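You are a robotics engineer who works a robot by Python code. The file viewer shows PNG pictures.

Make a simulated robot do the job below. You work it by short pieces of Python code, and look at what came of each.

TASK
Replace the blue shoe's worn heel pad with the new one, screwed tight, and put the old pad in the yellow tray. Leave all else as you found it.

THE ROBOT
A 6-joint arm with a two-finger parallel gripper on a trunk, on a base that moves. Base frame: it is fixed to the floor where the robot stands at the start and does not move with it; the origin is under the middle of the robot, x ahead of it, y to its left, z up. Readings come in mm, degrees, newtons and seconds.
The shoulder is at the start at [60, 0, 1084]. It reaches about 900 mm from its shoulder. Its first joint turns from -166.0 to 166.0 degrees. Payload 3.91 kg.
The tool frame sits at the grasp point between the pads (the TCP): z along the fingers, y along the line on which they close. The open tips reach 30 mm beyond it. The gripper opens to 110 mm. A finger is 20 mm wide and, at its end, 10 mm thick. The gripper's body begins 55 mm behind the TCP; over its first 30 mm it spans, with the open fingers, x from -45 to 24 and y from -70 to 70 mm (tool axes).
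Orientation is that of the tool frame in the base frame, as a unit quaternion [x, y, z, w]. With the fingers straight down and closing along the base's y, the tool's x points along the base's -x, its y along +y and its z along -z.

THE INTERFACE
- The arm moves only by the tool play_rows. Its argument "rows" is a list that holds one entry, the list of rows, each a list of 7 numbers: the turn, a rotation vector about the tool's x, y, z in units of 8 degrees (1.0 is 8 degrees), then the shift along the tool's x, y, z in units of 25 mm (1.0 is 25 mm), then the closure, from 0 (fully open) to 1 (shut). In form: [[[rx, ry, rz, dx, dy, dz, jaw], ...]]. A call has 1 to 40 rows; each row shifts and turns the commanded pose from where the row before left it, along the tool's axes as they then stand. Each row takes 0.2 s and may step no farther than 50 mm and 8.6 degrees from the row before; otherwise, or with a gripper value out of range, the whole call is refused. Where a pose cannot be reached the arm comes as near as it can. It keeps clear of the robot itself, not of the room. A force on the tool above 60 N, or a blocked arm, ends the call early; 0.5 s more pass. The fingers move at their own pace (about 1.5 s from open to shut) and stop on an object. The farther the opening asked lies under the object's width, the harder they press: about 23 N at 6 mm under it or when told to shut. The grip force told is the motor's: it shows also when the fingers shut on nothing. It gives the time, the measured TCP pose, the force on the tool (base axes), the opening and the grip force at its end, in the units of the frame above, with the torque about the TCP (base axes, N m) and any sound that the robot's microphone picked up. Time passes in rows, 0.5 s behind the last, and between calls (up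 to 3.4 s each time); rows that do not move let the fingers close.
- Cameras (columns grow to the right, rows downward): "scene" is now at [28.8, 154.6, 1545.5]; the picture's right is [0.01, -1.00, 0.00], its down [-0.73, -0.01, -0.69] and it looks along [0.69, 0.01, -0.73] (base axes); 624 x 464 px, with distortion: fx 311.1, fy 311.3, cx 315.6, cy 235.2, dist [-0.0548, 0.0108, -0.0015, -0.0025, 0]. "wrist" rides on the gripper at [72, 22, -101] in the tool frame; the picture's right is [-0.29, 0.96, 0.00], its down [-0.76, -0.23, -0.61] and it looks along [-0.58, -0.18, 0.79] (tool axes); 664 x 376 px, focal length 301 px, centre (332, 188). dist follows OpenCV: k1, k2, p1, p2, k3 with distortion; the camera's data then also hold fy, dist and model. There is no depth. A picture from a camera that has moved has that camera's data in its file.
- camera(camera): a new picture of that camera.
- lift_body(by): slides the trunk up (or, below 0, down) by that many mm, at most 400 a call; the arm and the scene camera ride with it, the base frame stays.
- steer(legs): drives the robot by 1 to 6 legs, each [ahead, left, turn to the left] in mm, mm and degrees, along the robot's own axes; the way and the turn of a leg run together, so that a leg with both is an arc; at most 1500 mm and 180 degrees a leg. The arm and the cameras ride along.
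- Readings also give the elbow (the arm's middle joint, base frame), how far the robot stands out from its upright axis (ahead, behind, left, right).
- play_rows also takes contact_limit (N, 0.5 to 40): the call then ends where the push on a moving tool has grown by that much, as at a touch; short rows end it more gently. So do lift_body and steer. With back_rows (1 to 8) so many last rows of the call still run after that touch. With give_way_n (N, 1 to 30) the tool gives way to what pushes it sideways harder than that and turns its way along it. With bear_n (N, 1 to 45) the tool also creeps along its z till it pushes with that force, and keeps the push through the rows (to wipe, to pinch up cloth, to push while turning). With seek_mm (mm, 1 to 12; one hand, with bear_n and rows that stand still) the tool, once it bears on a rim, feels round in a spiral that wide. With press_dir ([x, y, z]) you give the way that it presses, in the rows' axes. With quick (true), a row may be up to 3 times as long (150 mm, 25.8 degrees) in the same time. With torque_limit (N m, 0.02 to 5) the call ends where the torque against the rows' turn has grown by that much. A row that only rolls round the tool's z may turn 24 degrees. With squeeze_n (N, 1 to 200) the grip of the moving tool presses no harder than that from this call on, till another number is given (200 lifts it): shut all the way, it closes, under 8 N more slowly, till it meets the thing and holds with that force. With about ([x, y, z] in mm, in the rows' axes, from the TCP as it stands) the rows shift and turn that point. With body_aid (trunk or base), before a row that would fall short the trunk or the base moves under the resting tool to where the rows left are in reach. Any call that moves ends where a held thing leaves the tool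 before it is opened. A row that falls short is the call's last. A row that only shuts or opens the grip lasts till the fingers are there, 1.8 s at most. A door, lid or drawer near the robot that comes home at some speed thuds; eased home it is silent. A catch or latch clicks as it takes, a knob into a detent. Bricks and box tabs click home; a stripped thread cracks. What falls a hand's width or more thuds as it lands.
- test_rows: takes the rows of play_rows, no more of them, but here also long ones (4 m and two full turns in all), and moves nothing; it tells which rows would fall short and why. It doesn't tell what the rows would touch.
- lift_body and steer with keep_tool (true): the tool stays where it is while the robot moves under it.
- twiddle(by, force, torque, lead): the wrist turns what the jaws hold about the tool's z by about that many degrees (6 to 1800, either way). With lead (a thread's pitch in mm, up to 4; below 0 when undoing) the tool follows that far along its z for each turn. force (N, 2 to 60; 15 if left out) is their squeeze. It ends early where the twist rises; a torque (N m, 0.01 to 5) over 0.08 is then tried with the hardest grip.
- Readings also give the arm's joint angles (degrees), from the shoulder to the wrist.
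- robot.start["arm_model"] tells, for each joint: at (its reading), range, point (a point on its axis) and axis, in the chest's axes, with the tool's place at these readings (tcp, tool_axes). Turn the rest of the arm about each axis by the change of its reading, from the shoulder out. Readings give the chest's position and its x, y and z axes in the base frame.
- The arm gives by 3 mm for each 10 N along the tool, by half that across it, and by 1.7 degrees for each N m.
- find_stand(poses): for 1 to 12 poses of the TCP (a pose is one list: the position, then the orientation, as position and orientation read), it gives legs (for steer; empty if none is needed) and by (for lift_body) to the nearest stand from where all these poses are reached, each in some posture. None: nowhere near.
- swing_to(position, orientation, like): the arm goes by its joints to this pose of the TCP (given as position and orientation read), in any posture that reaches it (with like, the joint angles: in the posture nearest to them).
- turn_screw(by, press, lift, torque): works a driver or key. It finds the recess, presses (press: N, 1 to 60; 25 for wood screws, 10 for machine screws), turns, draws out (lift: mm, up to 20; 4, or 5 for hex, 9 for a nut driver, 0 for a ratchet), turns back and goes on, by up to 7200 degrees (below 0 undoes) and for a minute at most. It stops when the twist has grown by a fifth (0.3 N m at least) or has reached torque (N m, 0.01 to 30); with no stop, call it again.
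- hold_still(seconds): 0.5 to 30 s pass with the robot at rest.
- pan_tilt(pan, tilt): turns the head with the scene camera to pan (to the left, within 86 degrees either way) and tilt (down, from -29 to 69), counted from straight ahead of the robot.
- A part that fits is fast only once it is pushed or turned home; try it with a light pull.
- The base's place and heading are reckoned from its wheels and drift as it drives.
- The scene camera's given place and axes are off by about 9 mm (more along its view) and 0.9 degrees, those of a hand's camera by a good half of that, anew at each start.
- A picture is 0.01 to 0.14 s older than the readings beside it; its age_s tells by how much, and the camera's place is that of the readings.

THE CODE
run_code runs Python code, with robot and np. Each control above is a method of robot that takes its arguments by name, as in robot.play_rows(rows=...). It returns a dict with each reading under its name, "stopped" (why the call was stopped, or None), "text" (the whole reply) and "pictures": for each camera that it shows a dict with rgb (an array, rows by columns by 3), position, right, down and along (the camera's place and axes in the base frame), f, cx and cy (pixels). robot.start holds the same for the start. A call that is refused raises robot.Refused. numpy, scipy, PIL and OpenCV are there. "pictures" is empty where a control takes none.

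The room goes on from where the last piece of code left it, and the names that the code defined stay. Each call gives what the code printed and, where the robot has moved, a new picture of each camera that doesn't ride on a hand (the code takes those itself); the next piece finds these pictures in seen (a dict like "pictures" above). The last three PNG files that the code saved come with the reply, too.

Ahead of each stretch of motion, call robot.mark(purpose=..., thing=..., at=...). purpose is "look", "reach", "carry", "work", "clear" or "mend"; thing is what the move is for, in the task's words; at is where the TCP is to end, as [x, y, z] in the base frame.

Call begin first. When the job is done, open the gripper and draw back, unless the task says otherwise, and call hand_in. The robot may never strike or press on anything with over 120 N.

Request:
begin()

```text
The code runs in /workdir/runs/start0.
time: 0.0
position: [337.6, -108.9, 1227.4]
orientation: [0.0, 1.0, 0.001, 0.001]
ft_force: [-0.7, -0.9, 0.5]
wrist_torque: [0.01, 0.0, -0.01]
gripper_width: 110.0
gripper_force: 0.0
joint angles: [21.6, -1.4, 0.0, 88.9, 0.0, 92.5, -21.6]
elbow: [24.2, 14.5, 1448.4]
trunk travel left (down, up): [-524.0, 66.0]
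robot x, y, heading: [-0.6, -4.0, -0.1]
stands out: [387.0, 296.0, 296.0, 296.0]
chest position: [1.5, 0.3, 1082.5]
chest axes: [[1.0, 0.0, -0.0001], [0.0, 1.0, -0.0003], [0.0001, 0.0003, 1.0]]
head pan, tilt: [0.8, 46.7]
at 0 s; pictures: scene
```

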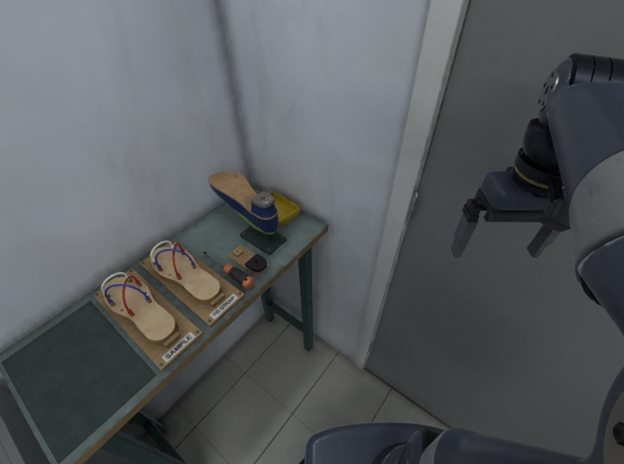

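```python
from PIL import Image
import cv2, json
s=robot.start
for k,v in s.items():
    if k!='pictures': print(k, v)
p=s['pictures']['scene']
print({k:v for k,v in p.items() if k!='rgb'})
im=Image.fromarray(p['rgb'])
im.crop((180,150,340,310)).resize((960,960),Image.BICUBIC).save('a.png')
print([m for m in dir(robot) if not m.startswith('_')])
```

```text
stopped None
text time: 0.0
position: [337.6, -108.9, 1227.4]
orientation: [0.0, 1.0, 0.001, 0.001]
ft_force: [-0.7, -0.9, 0.5]
wrist_torque: [0.01, 0.0, -0.01]
gripper_width: 110.0
gripper_force: 0.0
joint angles: [21.6, -1.4, 0.0, 88.9, 0.0, 92.5, -21.6]
elbow: [24.2, 14.5, 1448.4]
trunk travel left (down, up): [-524.0, 66.0]
robot x, y, heading: [-0.6, -4.0, -0.1]
stands out: [387.0, 296.0, 296.0, 296.0]
chest position: [1.5, 0.3, 1082.5]
chest axes: [[1.0, 0.0, -0.0001], [0.0, 1.0, -0.0003], [0.0001, 0.0003, 1.0]]
head pan, tilt: [0.8, 46.7]
time 0.0
position [337.6, -108.9, 1227.4]
orientation [0.0, 1.0, 0.001, 0.001]
ft_force [-0.7, -0.9, 0.5]
wrist_torque [0.01, 0.0, -0.01]
gripper_width 110.0
gripper_force 0.0
joint angles [21.6, -1.4, 0.0, 88.9, 0.0, 92.5, -21.6]
elbow [24.2, 14.5, 1448.4]
trunk travel left (down, up) [-524.0, 66.0]
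robot x, y, heading [-0.6, -4.0, -0.1]
stands out [387.0, 296.0, 296.0, 296.0]
chest position [1.5, 0.3, 1082.5]
chest axes [[1.0, 0.0, -0.0001], [0.0, 1.0, -0.0003], [0.0001, 0.0003, 1.0]]
head pan, tilt [0.8, 46.7]
arm_model {'at': [21.57, -1.42, 0.0, 88.92, -0.01, 92.5, -21.59], 'range': [[-164.0, 164.0], [-84.0, 118.0], [0.0, 0.0], [2.0, 152.0], [-164.0, 164.0], [-115.0, 115.0], [-172.0, 172.0]], 'point': [[59.9, -0.3, -165.5], [59.9, -0.3, 0.2], [57.4, 0.6, 109.3], [23.6, 13.9, 363.3], [124.7, -26.1, 338.0], [337.0, -110.0, 348.0], [337.0, -110.0, 278.0]], 'axis': [[0.0001, 0.0003, -1.0], [0.3677, 0.9299, 0.0003], [0.0, 0.0, 0.0], [0.3677, 0.9299, 0.0003], [0.9291, -0.3674, 0.0436], [0.3677, 0.9299, 0.0002], [0.0001, 0.0002, -1.0]], 'slides': [False, False, False, False, False, False, False], 'tcp': [337.0, -110.0, 143.0], 'tool_axes': [[-1.0, -0.0003, -0.0001], [-0.0003, 1.0, 0.0002], [0.0001, 0.0002, -1.0]]}
{'position': array([  28.8,  154.6, 1545.5]), 'right': array([ 1.450e-02, -9.999e-01,  3.000e-04]), 'down': array([-0.7279, -0.0108, -0.6856]), 'along': array([ 0.6855,  0.0097, -0.728 ]), 'f': 311.1, 'cx': 315.6, 'cy': 235.2, 'fy': 311.3, 'dist': array([-0.0548,  0.0108, -0.0015, -0.0025,  0.    ]), 'model': 'radial', 'age_s': 0.027}
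['Refused', 'start']
at 0 s; pictures: a.png
```

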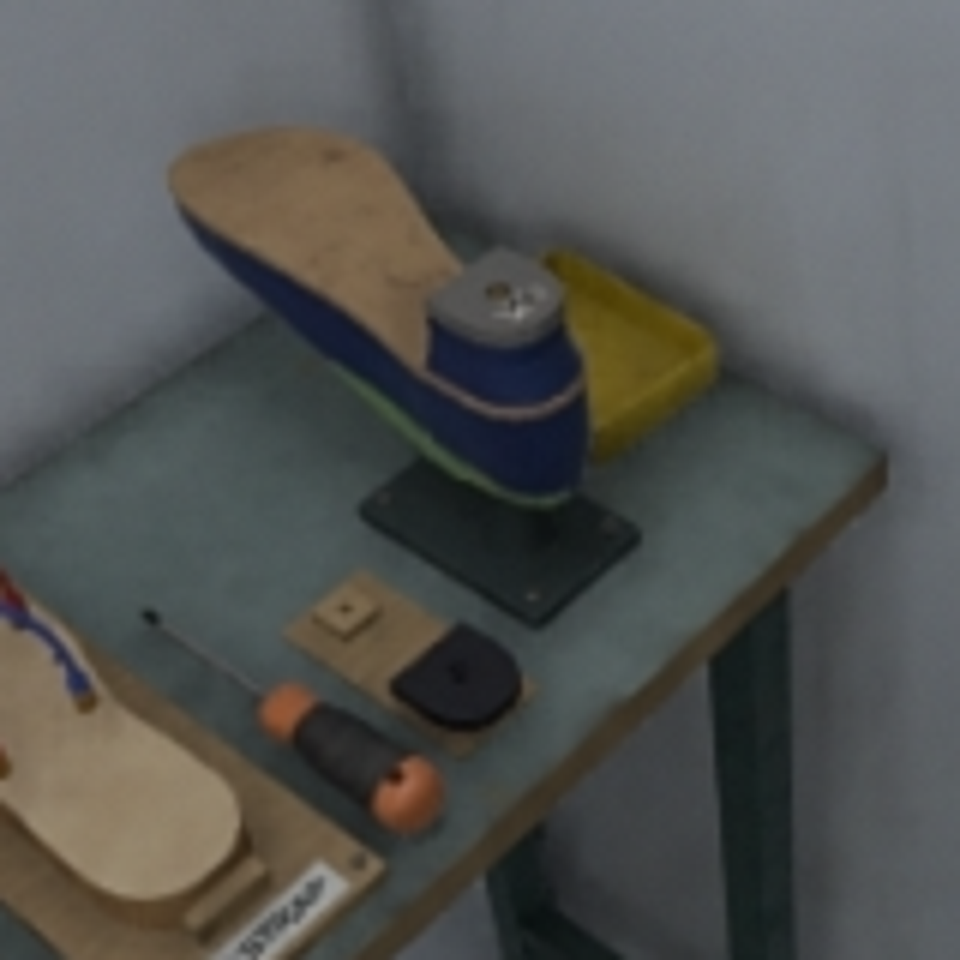

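```python
from scipy.spatial.transform import Rotation as Rot
def ray(p,u,v):
    if 'dist' in p and p.get('dist') is not None:
        K=np.array([[p['f'],0,p['cx']],[0,p.get('fy',p['f']),p['cy']],[0,0,1]])
        xy=cv2.undistortPoints(np.array([[[u,v]]],float),K,np.array(p['dist'],float))[0,0]
    else:
        xy=[(u-p['cx'])/p['f'],(v-p['cy'])/p.get('fy',p['f'])]
    d=np.array(p['right'])*xy[0]+np.array(p['down'])*xy[1]+np.array(p['along'])
    return np.array(p['position'],float), d/np.linalg.norm(d)
def onz(p,u,v,z):
    o,d=ray(p,u,v); return o+d*(z-o[2])/d[2]
def proj(p,X):
    X=np.atleast_2d(np.array(X,float))-np.array(p['position'])
    c=np.stack([X@np.array(p['right']),X@np.array(p['down']),X@np.array(p['along'])],1)
    K=np.array([[p['f'],0,p['cx']],[0,p.get('fy',p['f']),p['cy']],[0,0,1]])
    dist=np.array(p['dist'],float) if p.get('dist') is not None else np.zeros(5)
    return cv2.projectPoints(c,np.zeros(3),np.zeros(3),K,dist)[0][:,0,:]
def tri(obs):
    A=np.zeros((3,3));b=np.zeros(3);rs=[]
    for p,u,v in obs:
        o,d=ray(p,u,v);M=np.eye(3)-np.outer(d,d);A+=M;b+=M@o;rs.append((o,M))
    X=np.linalg.solve(A,b)
    return X,[round(float(np.linalg.norm(M@(X-o))),2) for o,M in rs]
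def crop(p,box,sc,name,gain=1.0,grid=True):
    from PIL import ImageDraw
    a=p['rgb'] if isinstance(p,dict) else p
    a=np.clip(np.array(a,float)*gain,0,255).astype(np.uint8)
    im=Image.fromarray(a).crop(box).resize((int((box[2]-box[0])*sc),int((box[3]-box[1])*sc)),Image.BICUBIC)
    if grid:
        d=ImageDraw.Draw(im); st=10 if sc>=5 else (20 if sc>=2.5 else 50)
        for u in range((box[0]//st+1)*st,box[2],st):
            x=(u+0.5-box[0])*sc; d.line([(x,0),(x,8)],fill=(255,255,0)); d.text((x+2,8),str(u),fill=(255,255,0))
        for v in range((box[1]//st+1)*st,box[3],st):
            y=(v+0.5-box[1])*sc; d.line([(0,y),(8,y)],fill=(255,255,0)); d.text((10,y-5),str(v),fill=(255,255,0))
    im.save(name)
np.set_printoptions(precision=2,suppress=True)
P0=p
foot=onz(p,309,350,0); print('foot',foot, onz(p,269,320,0))
print('wall/floor',onz(p,362,367,0),onz(p,450,425,0),onz(p,320,338,0),onz(p,160,420,0),onz(p,255,322,0))
for z in (700,750,800,850,900):
    print(z,'corner',onz(p,328,227,z),'front',onz(p,60,460,z),'backleft',onz(p,0,354,z),'back',onz(p,222,204,z),'pad',onz(p,256,262,z))
crop(p,(0,140,400,464),2.5,'a.png',1.5)
```

```text
foot [680.14 196.61   0.  ] [845.28 419.64   0.  ]
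wall/floor [596.12 -66.96   0.  ] [ 338.1  -438.45    0.  ] [745.72 141.     0.  ] [340.89 850.33   0.  ] [831.87 494.33   0.  ]
700 corner [868.74 119.01 700.  ] front [107.94 738.35 700.  ] backleft [ 345.71 1053.51  700.  ] back [996.15 555.35 700.  ] pad [694.58 369.99 700.  ]
750 corner [819.06 121.11 750.  ] front [103.26 703.83 750.  ] backleft [ 326.97 1000.35  750.  ] back [938.94 531.65 750.  ] pad [655.21 357.25 750.  ]
800 corner [769.39 123.22 800.  ] front [ 98.58 669.31 800.  ] backleft [308.23 947.2  800.  ] back [881.73 507.95 800.  ] pad [615.84 344.51 800.  ]
850 corner [719.72 125.32 850.  ] front [ 93.9  634.79 850.  ] backleft [289.49 894.04 850.  ] back [824.53 484.25 850.  ] pad [576.47 331.78 850.  ]
900 corner [670.05 127.43 900.  ] front [ 89.22 600.27 900.  ] backleft [270.75 840.88 900.  ] back [767.32 460.55 900.  ] pad [537.1  319.04 900.  ]
at 0 s; pictures: a.png
```

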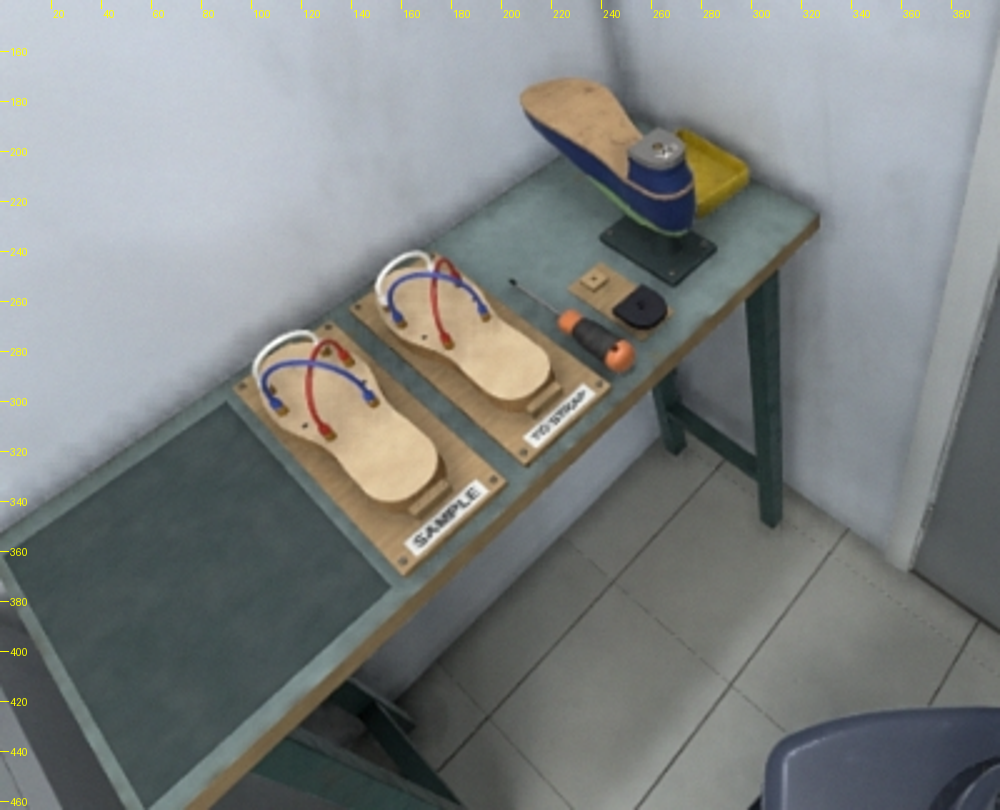

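```python
def shot(cam,n=1):
    acc=None
    for i in range(n):
        r=robot.camera(camera=cam); q=r['pictures'][cam]
        acc=q['rgb'].astype(float) if acc is None else acc+q['rgb']
    q=dict(q); q['rgb']=acc/n
    return q
r=robot.camera(camera='wrist'); print(r['text']); print(r.keys())
W0=shot('wrist',3); S0=shot('scene',4)
print({k:v for k,v in W0.items() if k!='rgb'})
crop(W0,(0,0,664,376),1.6,'a.png',1.3)
crop(S0,(190,160,340,300),7,'b.png',1.6)
```

```text
taken
dict_keys(['stopped', 'text', 'taken', 'pictures'])
{'position': array([ 265.2,  -87.1, 1327.9]), 'right': array([ 0.29,  0.96, -0.  ]), 'down': array([ 0.76, -0.23,  0.61]), 'along': array([ 0.58, -0.18, -0.79]), 'f': 301.4, 'cx': 332.0, 'cy': 188.0, 'age_s': 0.044}
at 0 s; pictures: a.png, b.png
```

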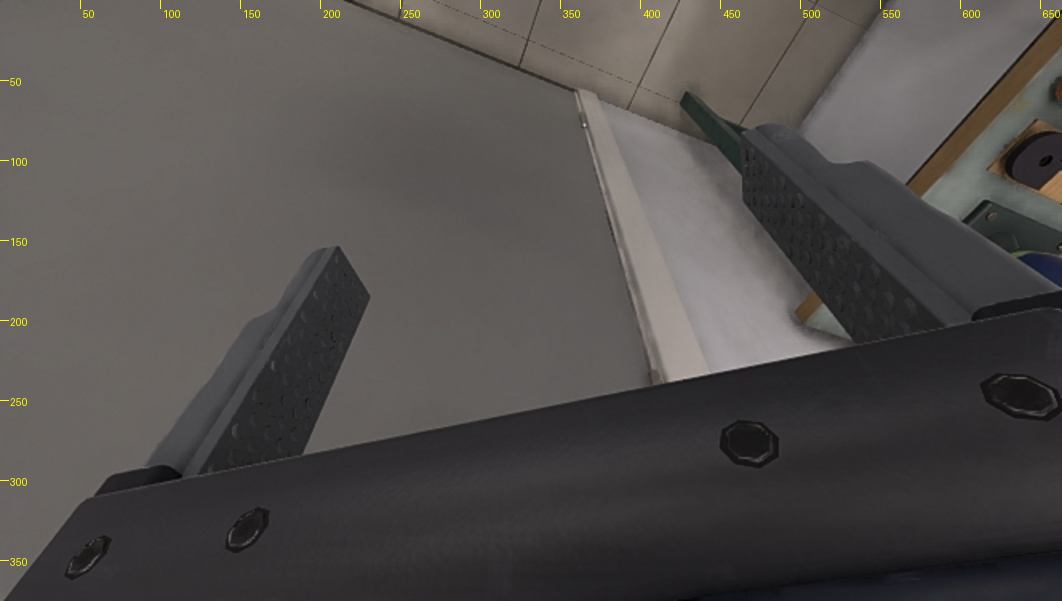

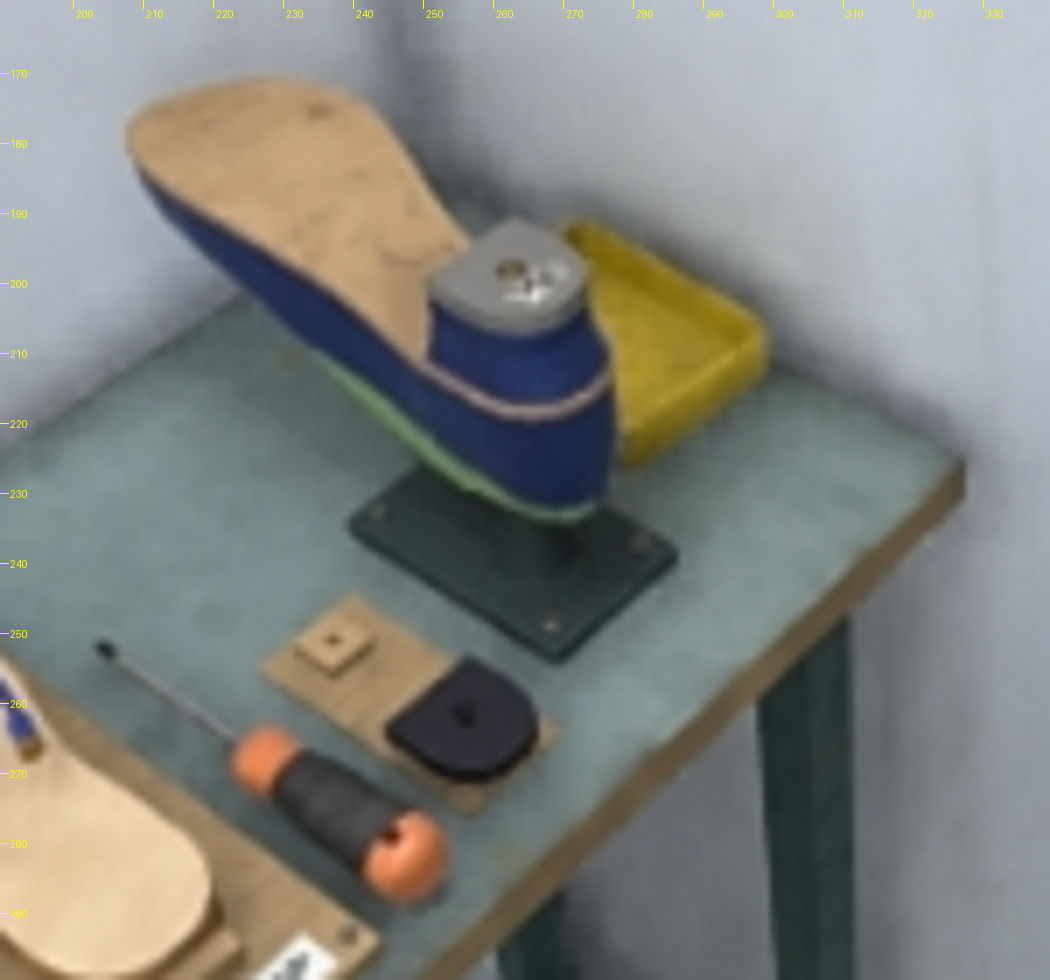

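```python
crop(W0,(480,30,664,220),5,'a.png',1.5)
print('pad hole',tri([(S0,255.8,261.3),(W0,653.5,100)]))
print('corner',tri([(S0,327.5,225.3),(W0,502,202)]))
print('plate screw',tri([(S0,268.3,248.8),(W0,619,134)]))
print('foot',tri([(S0,309,350),(W0,427,58)]))
am=robot.start['arm_model']
idx=[0,1,3,4,5,6]
AT=np.array(am['at'])[idx]; RNG=np.array(am['range'])[idx]; PT=np.array(am['point'])[idx]; AX=np.array(am['axis'])[idx]
AX=AX/np.linalg.norm(AX,axis=1)[:,None]
T0p=np.array(am['tcp']); T0R=np.array(am['tool_axes']).T
def fk(q):
    R=np.eye(3);t=np.zeros(3);pts=[]
    for i in range(6):
        pts.append(R@PT[i]+t)
        Ri=Rot.from_rotvec(AX[i]*np.radians(q[i]-AT[i])).as_matrix()
        ti=PT[i]-Ri@PT[i]
        t=R@ti+t;R=R@Ri
    return R@T0p+t,R@T0R,pts
from scipy.optimize import least_squares
def ik(pc,Rc,q0):
    def f(q):
        p,R,_=fk(q); return np.r_[(p-pc),300*Rot.from_matrix(R@Rc.T).as_rotvec()]
    s=least_squares(f,np.clip(q0,RNG[:,0]+.01,RNG[:,1]-.01),bounds=(RNG[:,0],RNG[:,1]))
    return s.x,np.linalg.norm(s.fun)
print(fk(AT)[0])
```

```text
pad hole (array([565.07, 327.15, 880.17]), [7.85, 7.85])
corner (array([733.4 , 126.6 , 856.67]), [9.05, 9.05])
plate screw (array([620.44, 300.05, 870.53]), [8.81, 8.81])
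foot (array([709.89, 201.49, -51.77]), [8.06, 8.06])
[ 337. -110.  143.]
at 0 s; pictures: a.png
```

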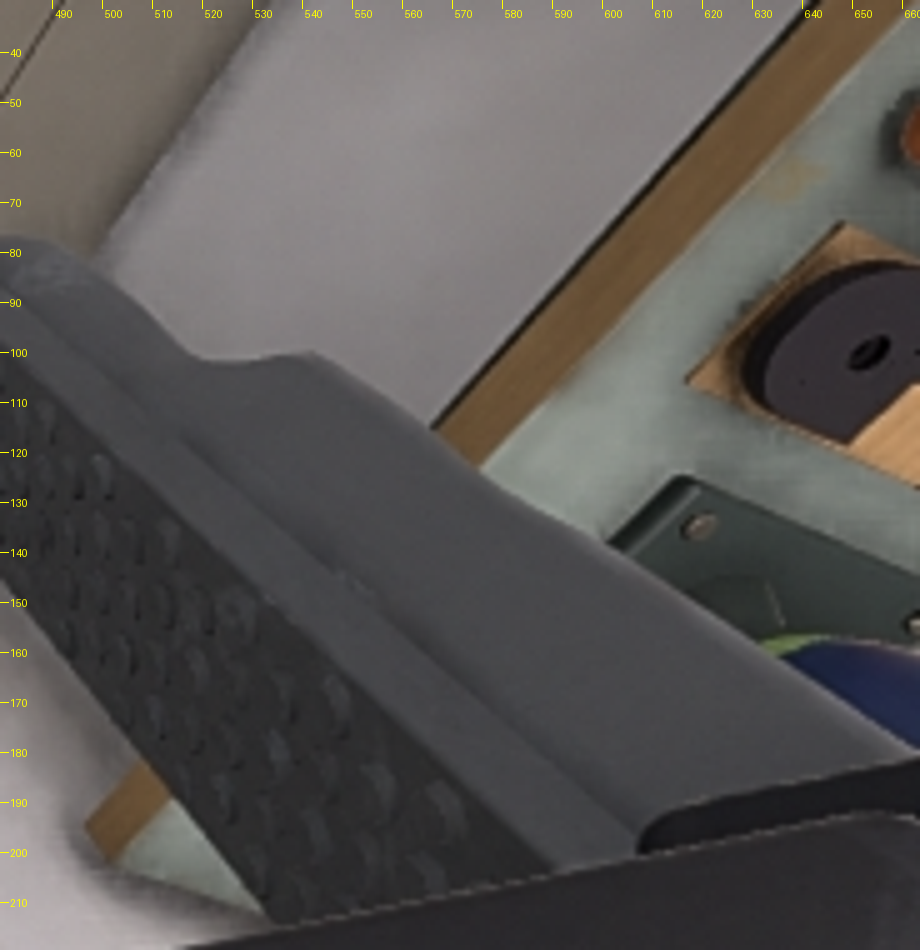

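```python
ZT=860
a=onz(S0,327.5,225.3,ZT); b=onz(S0,58,463,ZT)
eu=(a-b)/np.linalg.norm(a-b); ev=np.array([-eu[1],eu[0],0]); print(eu,ev,np.degrees(np.arctan2(ev[1],ev[0])))
def uv(X): return np.array([X@eu,X@ev,X[2]])
for n,(u,v,z) in dict(corner=(327.5,225.3,ZT),edge=(260,288.5,ZT),edge2=(58,463,ZT),ball=(247.5,281.7,ZT+17),neck=(227.5,268,ZT+14),tip=(203.5,251.7,ZT+10),pad=(255.8,261.3,ZT+16),block=(237.2,251,ZT+18),post=(268,239,ZT+8),heel1=(262.5,198.2,1000),heel2=(262.5,198.2,1030),tray=(299,208,ZT+25),tray2=(272,191,ZT+25),tray3=(279,226,ZT),back=(200,218,ZT),toe=(208,178,1000),board=(244,293.5,ZT+8),wall=(320,338,0),door=(362,367,0),door2=(450,425,0)).items():
    X=onz(S0,u,v,z);print(n,X,uv(X))
```

```text
[ 0.78 -0.62  0.  ] [0.62 0.78 0.  ] 51.4154479948116
corner [717.24 127.21 860.  ] [481.32 546.75 860.  ]
edge [480.89 306.09 860.  ] [185.01 539.18 860.  ]
edge2 [ 88.23 629.05 860.  ] [-323.35  546.75  860.  ]
ball [489.95 337.62 877.  ] [172.43 569.49 877.  ]
neck [535.58 399.97 874.  ] [169.21 646.68 874.  ]
tip [595.24 482.35 870.  ] [164.46 748.28 870.  ]
pad [558.42 326.05 876.  ] [233.16 603.14 876.  ]
block [592.81 383.44 878.  ] [224.25 669.45 878.  ]
post [649.19 304.17 868.  ] [317.76 642.65 868.  ]
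heel1 [ 678.15  307.94 1000.  ] [ 338.04  663.65 1000.  ]
heel2 [ 642.44  299.51 1030.  ] [ 315.39  634.79 1030.  ]
tray [768.58 217.84 885.  ] [464.93 649.63 885.  ]
tray2 [852.94 313.18 885.  ] [471.41 776.77 885.  ]
tray3 [711.89 278.21 860.  ] [382.96 661.46 860.  ]
back [744.3  535.57 860.  ] [247.8  882.85 860.  ]
toe [ 767.73  480.34 1000.  ] [ 300.55  854.29 1000.  ]
board [459.73 343.16 868.  ] [145.35 554.96 868.  ]
wall [745.72 141.     0.  ] [494.98 575.3    0.  ]
door [596.12 -66.96   0.  ] [507.74 319.44   0.  ]
door2 [ 338.1  -438.45    0.  ] [ 537.74 -131.87    0.  ]
at 0 s; pictures: none, as the robot has not moved
```

```python
ez=np.array([0,0,1.])
def W(u,v,z): return eu*u+ev*v+ez*z
def Rxz(x,z):
    z=np.array(z,float)/np.linalg.norm(z); x=np.array(x,float); x=x-z*(x@z); x/=np.linalg.norm(x)
    return np.stack([x,np.cross(z,x),z],1)
st=robot.start
def pose(r): return np.array(r['position'],float),Rot.from_quat(r['orientation']).as_matrix()
def onerow(p0,R0,p1,R1,jaw):
    return list(np.degrees(Rot.from_matrix(R0.T@R1).as_rotvec())/8)+list(R0.T@(p1-p0)/25)+[jaw]
chest0=np.array(st['chest position'])
tg={'drv_up':(W(171,590,877),Rxz(ez,ev),[[-25,40,120,150,80,0],[-25,40,120,-150,80,0],[-25,40,120,20,-80,170],[-25,40,120,-20,-80,-170]]),
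    'drv_dn':(W(171,590,877),Rxz(-ez,ev),[[-25,40,120,0,-80,0]]),
    'screw':(W(317,640,1215),Rxz(-ev,-ez),[[-25,30,50,0,90,0]]),
    'tray':(W(425,710,895),Rxz(-ev,-ez),[[-25,30,50,0,90,0]]),
    'pad':(W(233,603,895),Rxz(-ev,-ez),[[-25,30,50,0,90,0]])}
for (ur,vr) in [(0,120),(0,150),(40,150),(-30,150)]:
    off=W(ur,vr,0); print('stand',ur,vr,off)
    for n,(P,R,qs) in tg.items():
        for q0 in qs:
            q,e=ik(P-off-chest0,R,np.array(q0,float))
            if e<3: print('  ',n,q.round(0))
        p0,R0=pose(st)
        t=robot.test_rows(rows=[[onerow(p0,R0,P-off,R,0)]])
        print('     ',n,t['text'][:400].replace('\n',' | '))
```

```text
stand 0 120 [74.84 93.8   0.  ]
   drv_up [-23.  75. 114. 151.  99.  -5.]
      drv_up every row is in reach
   drv_dn [-23.  75. 114. -29. -99.  -5.]
      drv_dn would fall short: row 1 (row 1: joint 6 at its end (1 is at the shoulder); short by 111.0 mm and 22.0 degrees; another posture of the arm reaches the last pose; with body_aid the robot looks for a place from which the rows are in reach)
   screw [-22.  41.  36.  -0. 103. -29.]
      screw every row is in reach
   tray [-17.  76.  26.  -0.  78. -34.]
      tray every row is in reach
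   pad [-29.  48.  84.  -0.  48. -23.]
      pad every row is in reach
stand 0 150 [ 93.55 117.25   0.  ]
   drv_up [-19.  77. 118. 147. 103.  -8.]
   drv_up [ -19.   77.  118.  -33. -103.  172.]
      drv_up every row is in reach
   drv_dn [ -19.   77.  118.  -33. -103.   -8.]
      drv_dn would fall short: row 1 (row 1: joint 6 at its end (1 is at the shoulder); short by 117.0 mm and 24.0 degrees; another posture of the arm reaches the last pose; with body_aid the robot looks for a place from which the rows are in reach)
   screw [-21.  36.  45.  -0.  99. -31.]
      screw every row is in reach
   tray [-16.  71.  37.  -0.  72. -36.]
      tray every row is in reach
   pad [-27.  45.  90.  -0.  45. -24.]
      pad every row is in reach
stand 40 150 [124.82  92.31   0.  ]
   drv_up [-29.  78. 120. 156. 107.  -8.]
   drv_up [ -28.   79.  120.  -24. -107.  172.]
      drv_up every row is in reach
   drv_dn [ -29.   78.  120.  -24. -107.   -8.]
      drv_dn would fall short: row 1 (row 1: joint 6 at its end (1 is at the shoulder); short by 128.0 mm and 26.0 degrees; another posture of the arm reaches the last pose; with body_aid the robot looks for a place from which the rows are in reach)
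   screw [-25.  32.  50.  -0.  97. -27.]
      screw every row is in reach
   tray [-19.  66.  46.  -0.  68. -33.]
      tray every row is in reach
   pad [-32.  44.  93.  -0.  43. -19.]
      pad every row is in reach
stand -30 150 [ 70.1  135.96   0.  ]
   drv_up [-14.  76. 116. 142.  99.  -7.]
      drv_up every row is in reach
   drv_dn [-14.  76. 116. -38. -99.  -7.]
      drv_dn would fall short: row 1 (row 1: joint 6 at its end (1 is at the shoulder); short by 107.0 mm and 22.0 degrees; another posture of the arm reaches the last pose; with body_aid the robot looks for a place from which the rows are in reach)
   screw [-18.  39.  40.  -0. 101. -33.]
      screw every row is in reach
   tray [-13.  74.  29.  -0.  76. -38.]
      tray every row is in reach
   pad [-24.  47.  87.  -0.  46. -27.]
      pad every row is in reach
at 0 s; pictures: scene
```

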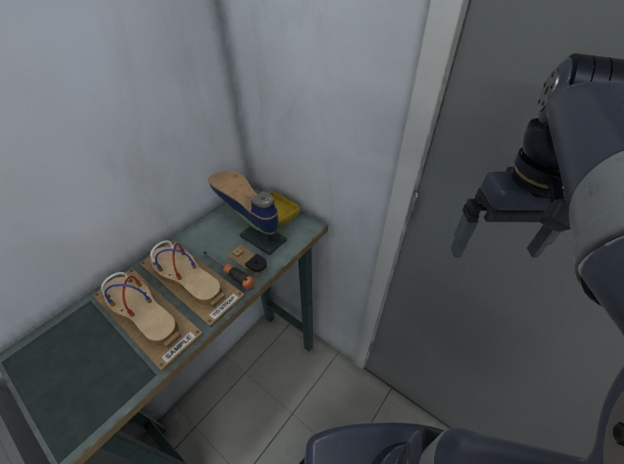

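```python
robot.mark(purpose="reach",thing="screwdriver",at=[425,0,1227])
r=robot.steer(legs=[[87,109,0]]); print(r['text']); cur=r
S1=shot('scene',4); W1=shot('wrist',3)
print({k:v for k,v in S1.items() if k!='rgb'})
crop(S1,(200,170,380,340),6,'a.png',1.6); crop(W1,(0,0,664,376),1.6,'b.png',1.3)
```

```text
time: 1.6
position: [425.5, 1.7, 1226.8]
orientation: [-0.002, 1.0, 0.0, 0.0]
ft_force: [-0.1, 0.6, -0.1]
wrist_torque: [-0.01, -0.01, -0.01]
gripper_width: 110.0
gripper_force: 0.0
joint angles: [21.6, -1.4, 0.0, 88.9, 0.0, 92.5, -21.6]
elbow: [113.8, 123.3, 1447.7]
trunk travel left (down, up): [-524.0, 66.0]
robot x, y, heading: [89.6, 113.4, 0.0]
stands out: [387.0, 296.0, 296.0, 296.0]
chest position: [88.2, 111.5, 1084.0]
chest axes: [[1.0, 0.003, -0.0001], [-0.003, 1.0, -0.0004], [0.0001, 0.0004, 1.0]]
head pan, tilt: [0.8, 46.7]
{'position': array([ 116.7,  264.4, 1545.5]), 'right': array([ 0.02, -1.  ,  0.  ]), 'down': array([-0.73, -0.01, -0.69]), 'along': array([ 0.69,  0.01, -0.73]), 'f': 311.1, 'cx': 315.6, 'cy': 235.2, 'fy': 311.3, 'dist': array([-0.05,  0.01, -0.  , -0.  ,  0.  ]), 'model': 'radial', 'age_s': 0.029}
at 2 s; pictures: scene, a.png, b.png
```

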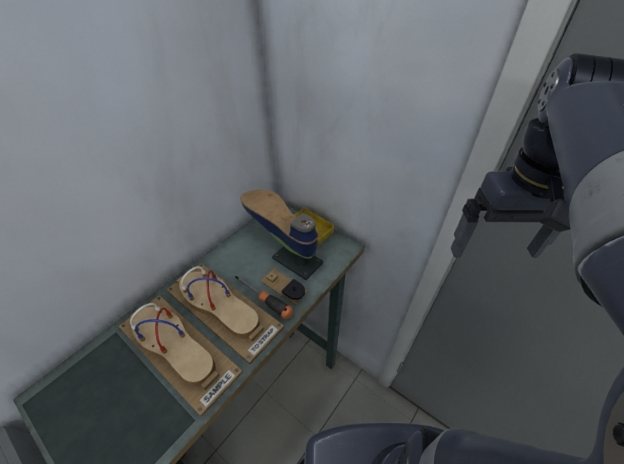

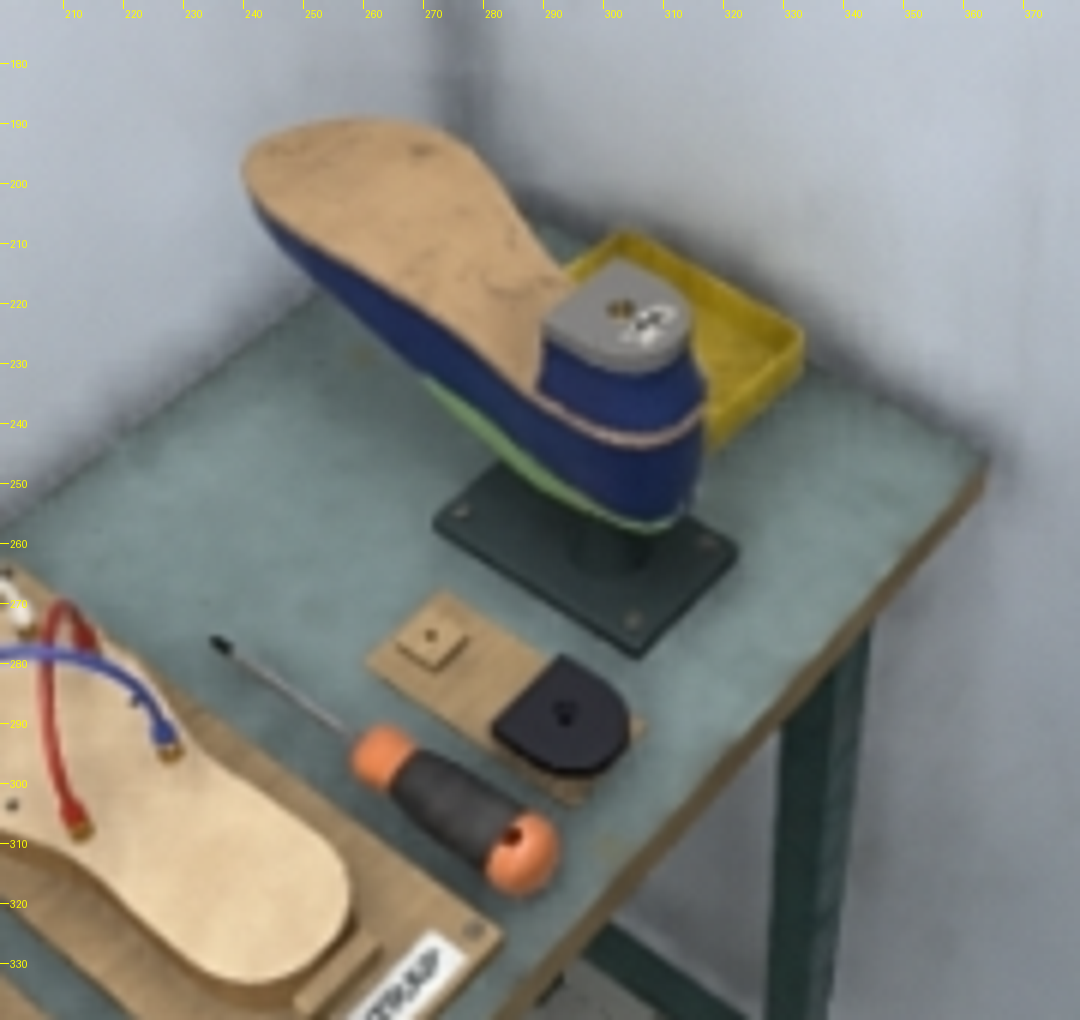

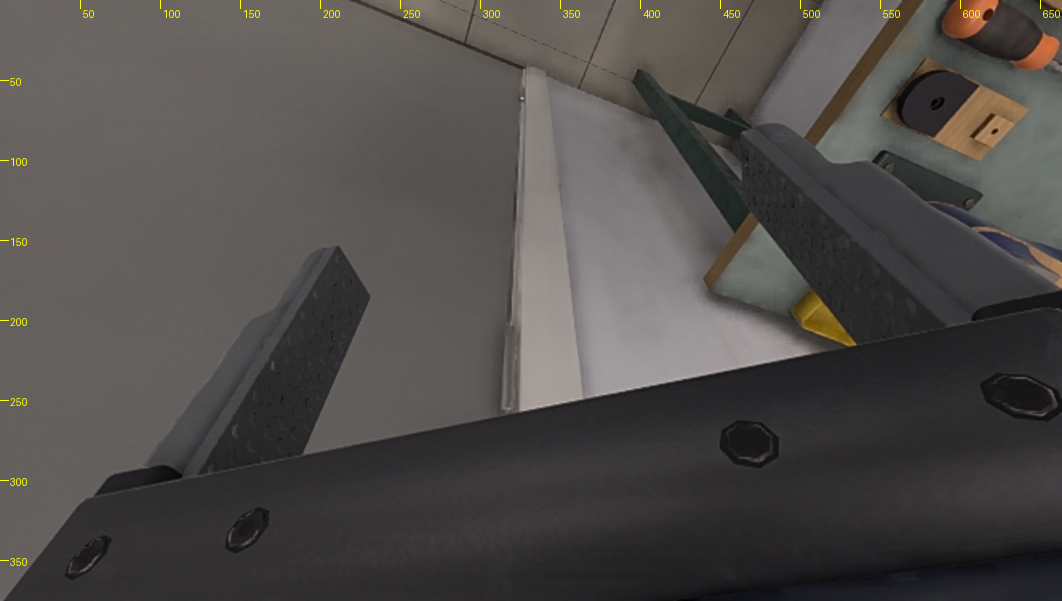

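```python
def chest(r): return np.array(r['chest position'],float),np.array(r['chest axes'],float).T
def Q(r): return np.array(r['joint angles'],float)[idx]
def fkb(q,r=None):
    c,C=chest(r or cur); p,R,pts=fk(q); U,_,Vt=np.linalg.svd(C@R)
    return c+C@p,U@Vt,[c+C@x for x in pts]
def ikb(P,R,q0,r=None):
    c,C=chest(r or cur); return ik(C.T@(P-c),C.T@R,np.array(q0,float))
p1,R1=pose(cur)
CAMP=R1.T@(W1['position']-p1); CAMR=R1.T@np.stack([W1['right'],W1['down'],W1['along']],1)
print(CAMP,CAMR)
def wcam(P,R):
    M=R@CAMR; return dict(position=P+R@CAMP,right=M[:,0],down=M[:,1],along=M[:,2],f=301.4,cx=332.,cy=188.)
print('heel',uv(tri([(S0,262.5,198.2),(S1,303,221)])[0]),'pad',uv(tri([(S0,255.8,261.3),(S1,293.6,288.2)])[0]))
qa=Q(cur)
qb,e=ikb(W(171,560,930),Rxz(ez,ev-0.15*ez),[-20,70,116,148,100,-7]); print(qb,e)
for t in np.linspace(0,1,11):
    q=qa+(qb-qa)*t; P,R,pts=fkb(q)
    c=wcam(P,R)
    print(round(t,1),uv(P).round(0),'z',uv(R[:,2]),'x',uv(R[:,0]),'heel px',proj(c,W(317,640,1027))[0].round(0),'drv',proj(c,W(171,600,877))[0].round(0))
```

```text
[  71.42   21.19 -101.5 ] [[-0.29 -0.76 -0.58]
 [ 0.96 -0.23 -0.18]
 [ 0.   -0.61  0.79]]
heel [ 332.81  656.25 1008.15] pad [239.17 612.04 863.23]
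[-16.24  61.09 128.72 145.42  89.54  -5.6 ] 2.6558908454939672e-11
0.0 [ 331.  267. 1227.] z [ 0.  0. -1.] x [-0.78 -0.63 -0.  ] heel px [626. 169.] drv [619.   7.]
0.1 [ 304.  333. 1179.] z [-0.25  0.17 -0.95] x [-0.75 -0.65  0.08] heel px [516. 195.] drv [476.  55.]
0.2 [ 267.  391. 1147.] z [-0.48  0.32 -0.82] x [-0.73 -0.66  0.17] heel px [451. 233.] drv [382. 102.]
0.3 [ 231.  440. 1127.] z [-0.65  0.43 -0.62] x [-0.71 -0.64  0.29] heel px [419. 283.] drv [317. 155.]
0.4 [ 200.  483. 1116.] z [-0.75  0.53 -0.4 ] x [-0.67 -0.61  0.43] heel px [422. 338.] drv [275. 216.]
0.5 [ 179.  518. 1105.] z [-0.75  0.63 -0.18] x [-0.6  -0.54  0.58] heel px [465. 384.] drv [259. 280.]
0.6 [ 167.  547. 1090.] z [-0.68  0.74 -0.01] x [-0.51 -0.45  0.73] heel px [545. 393.] drv [270. 335.]
0.7 [ 164.  568. 1065.] z [-0.54  0.84  0.08] x [-0.39 -0.34  0.86] heel px [640. 335.] drv [304. 363.]
0.8 [ 165.  580. 1029.] z [-0.37  0.93  0.08] x [-0.26 -0.19  0.95] heel px [714. 194.] drv [345. 347.]
0.9 [168. 578. 982.] z [-0.18  0.98  0.  ] x [-0.13 -0.03  0.99] heel px [737. -25.] drv [368. 286.]
1.0 [171. 560. 930.] z [-0.    0.99 -0.15] x [-0.    0.15  0.99] heel px [ 702. -345.] drv [354. 195.]
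at 2 s; pictures: none, as the robot has not moved
```

```python
from scipy.interpolate import CubicSpline, PchipInterpolator
from scipy.spatial.transform import Slerp
JAW=0.0
def jw(w): return float(np.clip(1-w/110.,0,1))
def resample(Ps,Rs,step=35,ang=7.0,ease=True):
    # dense poses -> rows of even pace with soft start and end
    Ps=np.array(Ps); c=[0]
    for i in range(1,len(Ps)):
        c.append(c[-1]+max(np.linalg.norm(Ps[i]-Ps[i-1])/step,np.degrees(Rot.from_matrix(Rs[i-1].T@Rs[i]).magnitude())/ang,1e-6))
    c=np.array(c);L=c[-1]
    if ease and L>2:
        n=int(np.ceil(L+1.0)); w=np.ones(n); w[0]=w[-1]=0.5
    else:
        n=max(1,int(np.ceil(L))); w=np.ones(n)
    s=np.minimum(np.cumsum(w)/w.sum()*L,L)
    sl=Slerp(c,Rot.from_matrix(np.array(Rs)))
    return [(np.array([np.interp(x,c,Ps[:,k]) for k in range(3)]),sl(x).as_matrix()) for x in s]
def torows(seq,jaw=None,start=None):
    p,R=start or pose(cur); rows=[]; j=JAW if jaw is None else jaw
    for P,Rn in seq:
        rows.append([float(x) for x in onerow(p,R,P,Rn,j)]); p,R=P,Rn
    return rows
def jpath(qs,**k):
    qs=np.array([Q(cur)]+list(qs)); d=np.r_[0,np.cumsum(np.abs(np.diff(qs,axis=0)).max(1))]
    f=PchipInterpolator(d,qs); Ps=[];Rs=[]
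    for t in np.linspace(0,d[-1],120):
        P,R,_=fkb(f(t));Ps.append(P);Rs.append(R)
    p0,_=pose(cur); e=p0-Ps[0]
    Ps=[P+e*(1-i/119) for i,P in enumerate(Ps)]
    return resample(Ps,Rs,**k)
def cpath(keys,start=None,**k):
    keys=[start or pose(cur)]+list(keys)
    P=np.array([uv(x[0]) for x in keys]); Rr=Rot.from_matrix(np.array([x[1] for x in keys]))
    d=np.r_[0,np.cumsum([max(np.linalg.norm(P[i+1]-P[i]),3*np.degrees((Rr[i].inv()*Rr[i+1]).magnitude()),1e-3) for i in range(len(P)-1)])]
    f=PchipInterpolator(d,P); sl=Slerp(d,Rr); ts=np.minimum(np.linspace(0,d[-1],200),d[-1])
    return resample([W(*f(t)) for t in ts],[sl(t).as_matrix() for t in ts],**k)
def show(r):
    P,R=pose(r)
    print('t',r['time'],'uvz',uv(P),'z',uv(R[:,2]).round(3).tolist(),'x',uv(R[:,0]).round(3).tolist(),'F',uv(np.array(r['ft_force'])),'T',r['wrist_torque'],'w',r['gripper_width'],r['gripper_force'],'q',Q(r),'stop',r['stopped'])
    known=('time','position','orientation','ft_force','wrist_torque','gripper_','joint angles','elbow','trunk travel','robot x','stands out','chest ','head pan')
    for l in r['text'].split('\n'):
        if not l.startswith(known): print('   >',l)
def play(seq,jaw=None,rows=None,**k):
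    global cur,JAW
    rows=rows or torows(seq,jaw)
    r=robot.play_rows(rows=[rows],**k); cur=r; JAW=rows[-1][6]; show(r); return r
def test(seq):
    print(len(seq),'rows:',robot.test_rows(rows=[torows(seq)])['text'])
def track(seq):
    q=Q(cur)
    for P,R in seq:
        q,e=ikb(P,R,q); print(uv(P).round(0),uv(R[:,2]),q.round(0),round(e,1))
PA=W(280,490,1135); RA=Rxz(W(-0.55,-0.8,0),W(-0.22,0.38,-0.9))
qA,e=ikb(PA,RA,qa+(qb-qa)*.2); print(qA,e)
c=wcam(PA,RA)
for n,X in dict(heel=W(325,648,1020),drv=W(171,570,877),tip=W(165,750,870),pad=W(233,603,876),tray=W(465,650,885),tray2=W(471,777,885)).items(): print(n,proj(c,X)[0])
seq=jpath([qA]); test(seq); track(seq)
```

```text
[ -1.12  12.66  94.29  27.28  70.53 -22.  ] 1.177481672351589e-13
heel [369.24 190.29]
drv [336.97 -17.95]
tip [424.16  61.21]
pad [327.78  51.92]
tray [270.98 209.51]
tray2 [329.09 225.15]
9 rows: every row is in reach
[ 333.  281. 1220.] [-0.01  0.03 -1.  ] [ 20.  -1.  89.   2.  91. -22.] 0.0
[ 333.  310. 1208.] [-0.02  0.08 -1.  ] [ 18.   1.  90.   5.  88. -22.] 0.0
[ 331.  339. 1196.] [-0.05  0.14 -0.99] [ 15.   3.  91.   8.  86. -22.] 0.0
[ 327.  367. 1185.] [-0.07  0.19 -0.98] [ 12.   5.  91.  12.  83. -22.] 0.0
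[ 320.  396. 1173.] [-0.1   0.24 -0.97] [  9.   6.  92.  15.  80. -22.] 0.0
[ 311.  424. 1162.] [-0.13  0.28 -0.95] [  6.   8.  93.  19.  78. -22.] 0.0
[ 300.  451. 1151.] [-0.17  0.32 -0.93] [  3.  10.  93.  22.  75. -22.] 0.0
[ 287.  477. 1140.] [-0.2   0.36 -0.91] [  0.  12.  94.  25.  72. -22.] 0.0
[ 280.  490. 1135.] [-0.22  0.38 -0.9 ] [ -1.  13.  94.  27.  71. -22.] 0.0
at 2 s; pictures: scene
```

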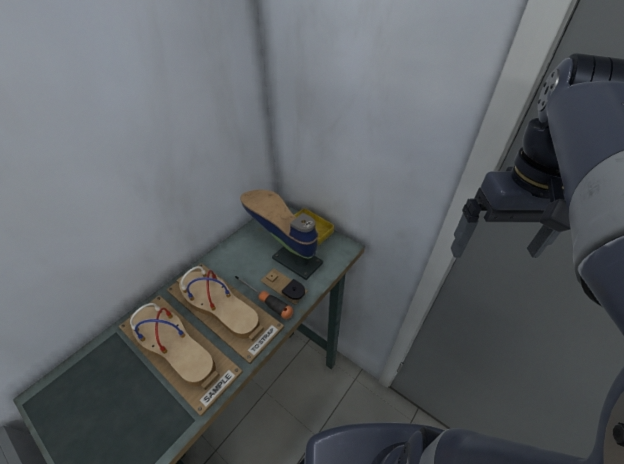

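```python
robot.mark(purpose="reach",thing="screwdriver",at=W(171,590,877).round().tolist())
play(seq)
W2=shot('wrist',3); W2['pose']=pose(cur)
crop(W2,(0,0,664,376),1.6,'a.png',1.3); crop(W2,(230,0,480,260),4,'b.png',1.4)
```

```text
t 4.7 uvz [ 279.57  491.07 1134.8 ] z [-0.218, 0.38, -0.899] x [-0.62, -0.765, -0.173] F [-0.14  0.02 -0.4 ] T [0.02, -0.03, -0.01] w 110.0 0.1 q [ -1.3  12.6  94.2  27.3  70.4 -21.9] stop None
   > joints allow a turn about the tool's z of: [190.0, -150.0]
at 5 s; pictures: scene, a.png, b.png
```

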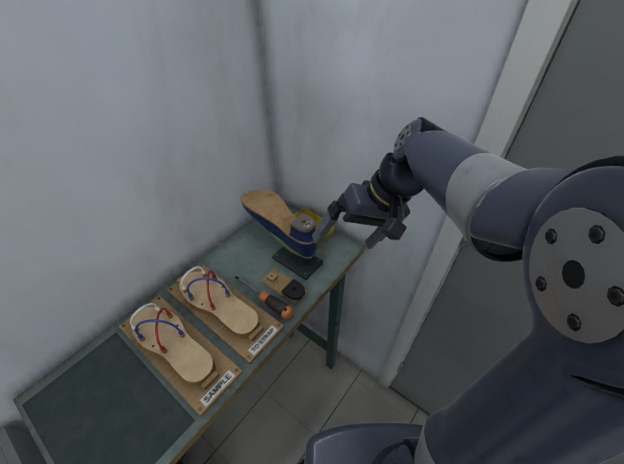

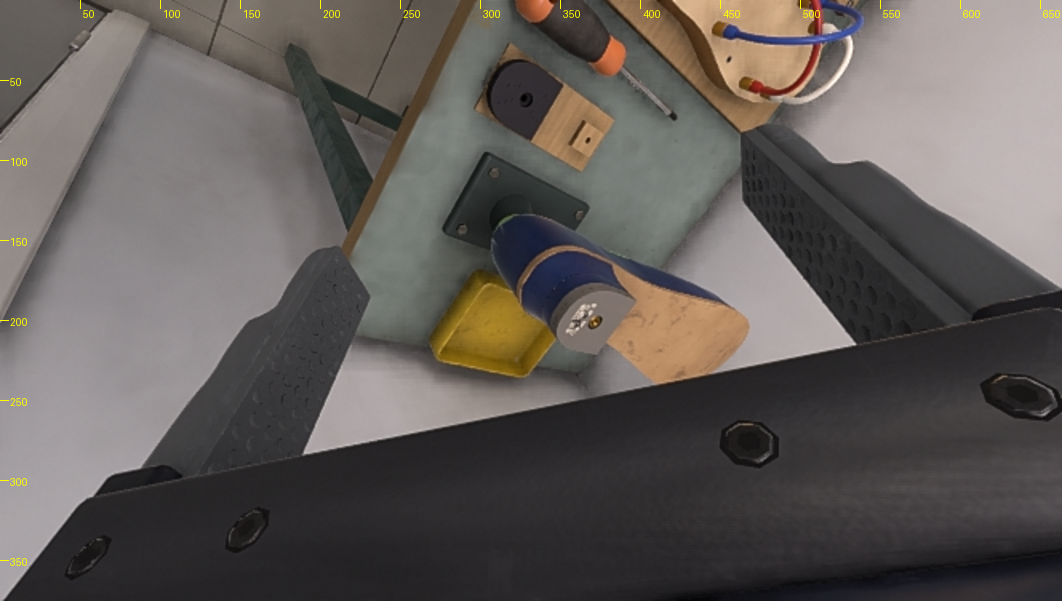

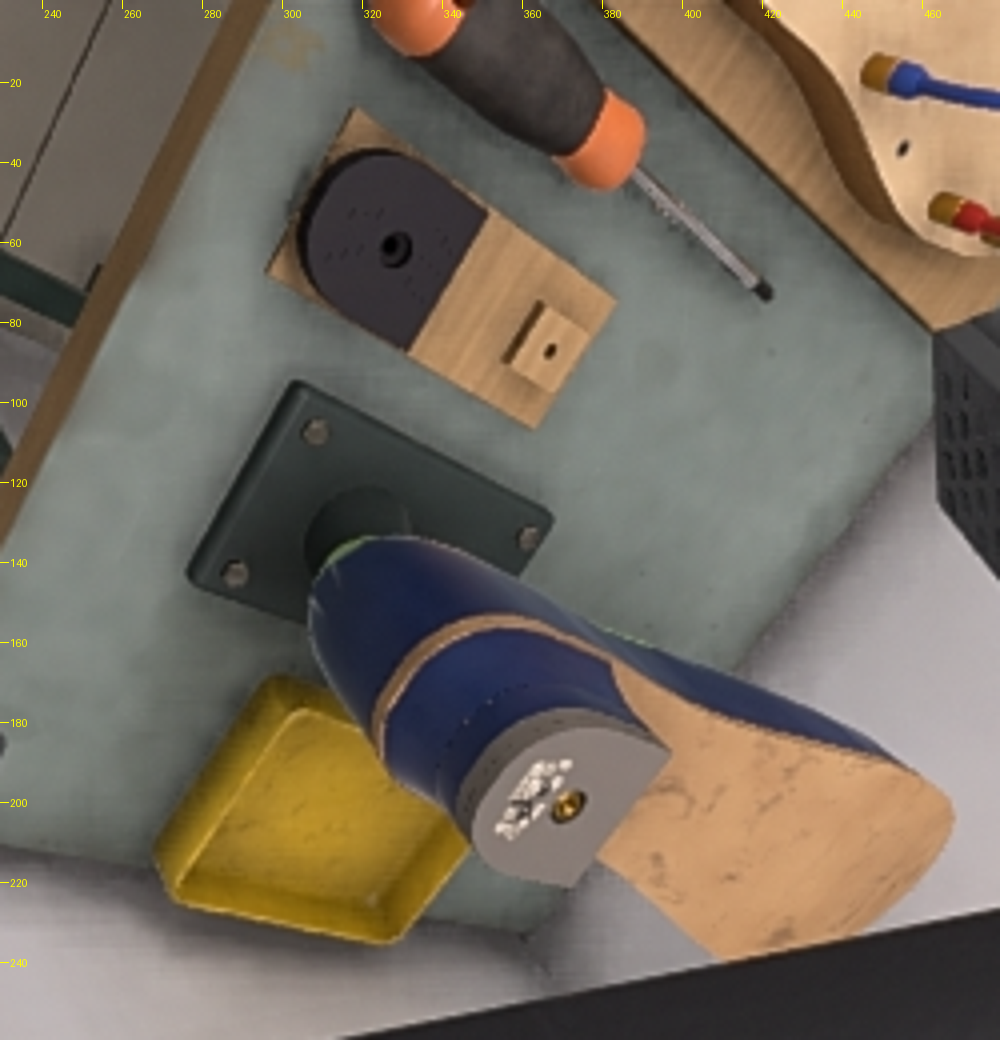

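```python
PC=W(171,545,940); RC=Rxz(ez,ev-0.2*ez)
qC,e=ikb(PC,RC,qb); print(qC)
pts=dict(heel=W(325,648,1025),drv=W(171,570,877),tip=W(165,750,870),pad=W(233,603,876),blk=W(226,672,878),pl=W(290,610,868))
def vis(P,R):
    c=wcam(P,R); print({n:proj(c,X)[0].round(0).tolist() for n,X in pts.items()})
for t in (.3,.4,.5,.6):
    q=Q(cur)+(qC-Q(cur))*t;P,R,_=fkb(q);print(t,uv(P),uv(R[:,2]),uv(R[:,0]),q);vis(P,R)
vis(PC,RC)
crop(W2,(290,15,430,150),7,'a.png',1.5); crop(W2,(260,160,400,240),7,'b.png',1.4); crop(W1,(530,0,664,140),7,'c.png',1.5)
```

```text
[-14.11  57.06 132.06 143.59  86.02  -5.5 ]
0.3 [ 171.71  543.23 1075.2 ] [-0.67  0.54 -0.51] [-0.73 -0.59  0.33] [ -5.14  25.94 105.56  62.19  75.09 -16.98]
{'heel': [414.0, 400.0], 'drv': [217.0, 211.0], 'tip': [345.0, 198.0], 'pad': [253.0, 269.0], 'blk': [307.0, 252.0], 'pl': [259.0, 323.0]}
0.4 [ 150.84  556.32 1065.39] [-0.7   0.62 -0.35] [-0.7  -0.5   0.51] [ -6.43  30.38 109.35  73.82  76.65 -15.34]
{'heel': [496.0, 450.0], 'drv': [223.0, 280.0], 'tip': [354.0, 230.0], 'pad': [276.0, 334.0], 'blk': [329.0, 298.0], 'pl': [297.0, 393.0]}
0.5 [ 139.05  567.35 1055.24] [-0.68  0.7  -0.21] [-0.62 -0.4   0.67] [ -7.71  34.83 113.13  85.45  78.21 -13.7 ]
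{'heel': [609.0, 461.0], 'drv': [250.0, 337.0], 'tip': [372.0, 246.0], 'pad': [320.0, 382.0], 'blk': [367.0, 326.0], 'pl': [359.0, 443.0]}
0.6 [ 135.62  575.35 1041.98] [-0.6   0.79 -0.11] [-0.52 -0.28  0.81] [ -8.99  39.28 116.92  97.08  79.77 -12.06]
{'heel': [729.0, 409.0], 'drv': [291.0, 370.0], 'tip': [393.0, 243.0], 'pad': [378.0, 400.0], 'blk': [410.0, 327.0], 'pl': [438.0, 457.0]}
{'heel': [669.0, -291.0], 'drv': [359.0, 218.0], 'tip': [335.0, 83.0], 'pad': [445.0, 158.0], 'blk': [410.0, 101.0], 'pl': [530.0, 139.0]}
at 5 s; pictures: a.png, b.png, c.png
```

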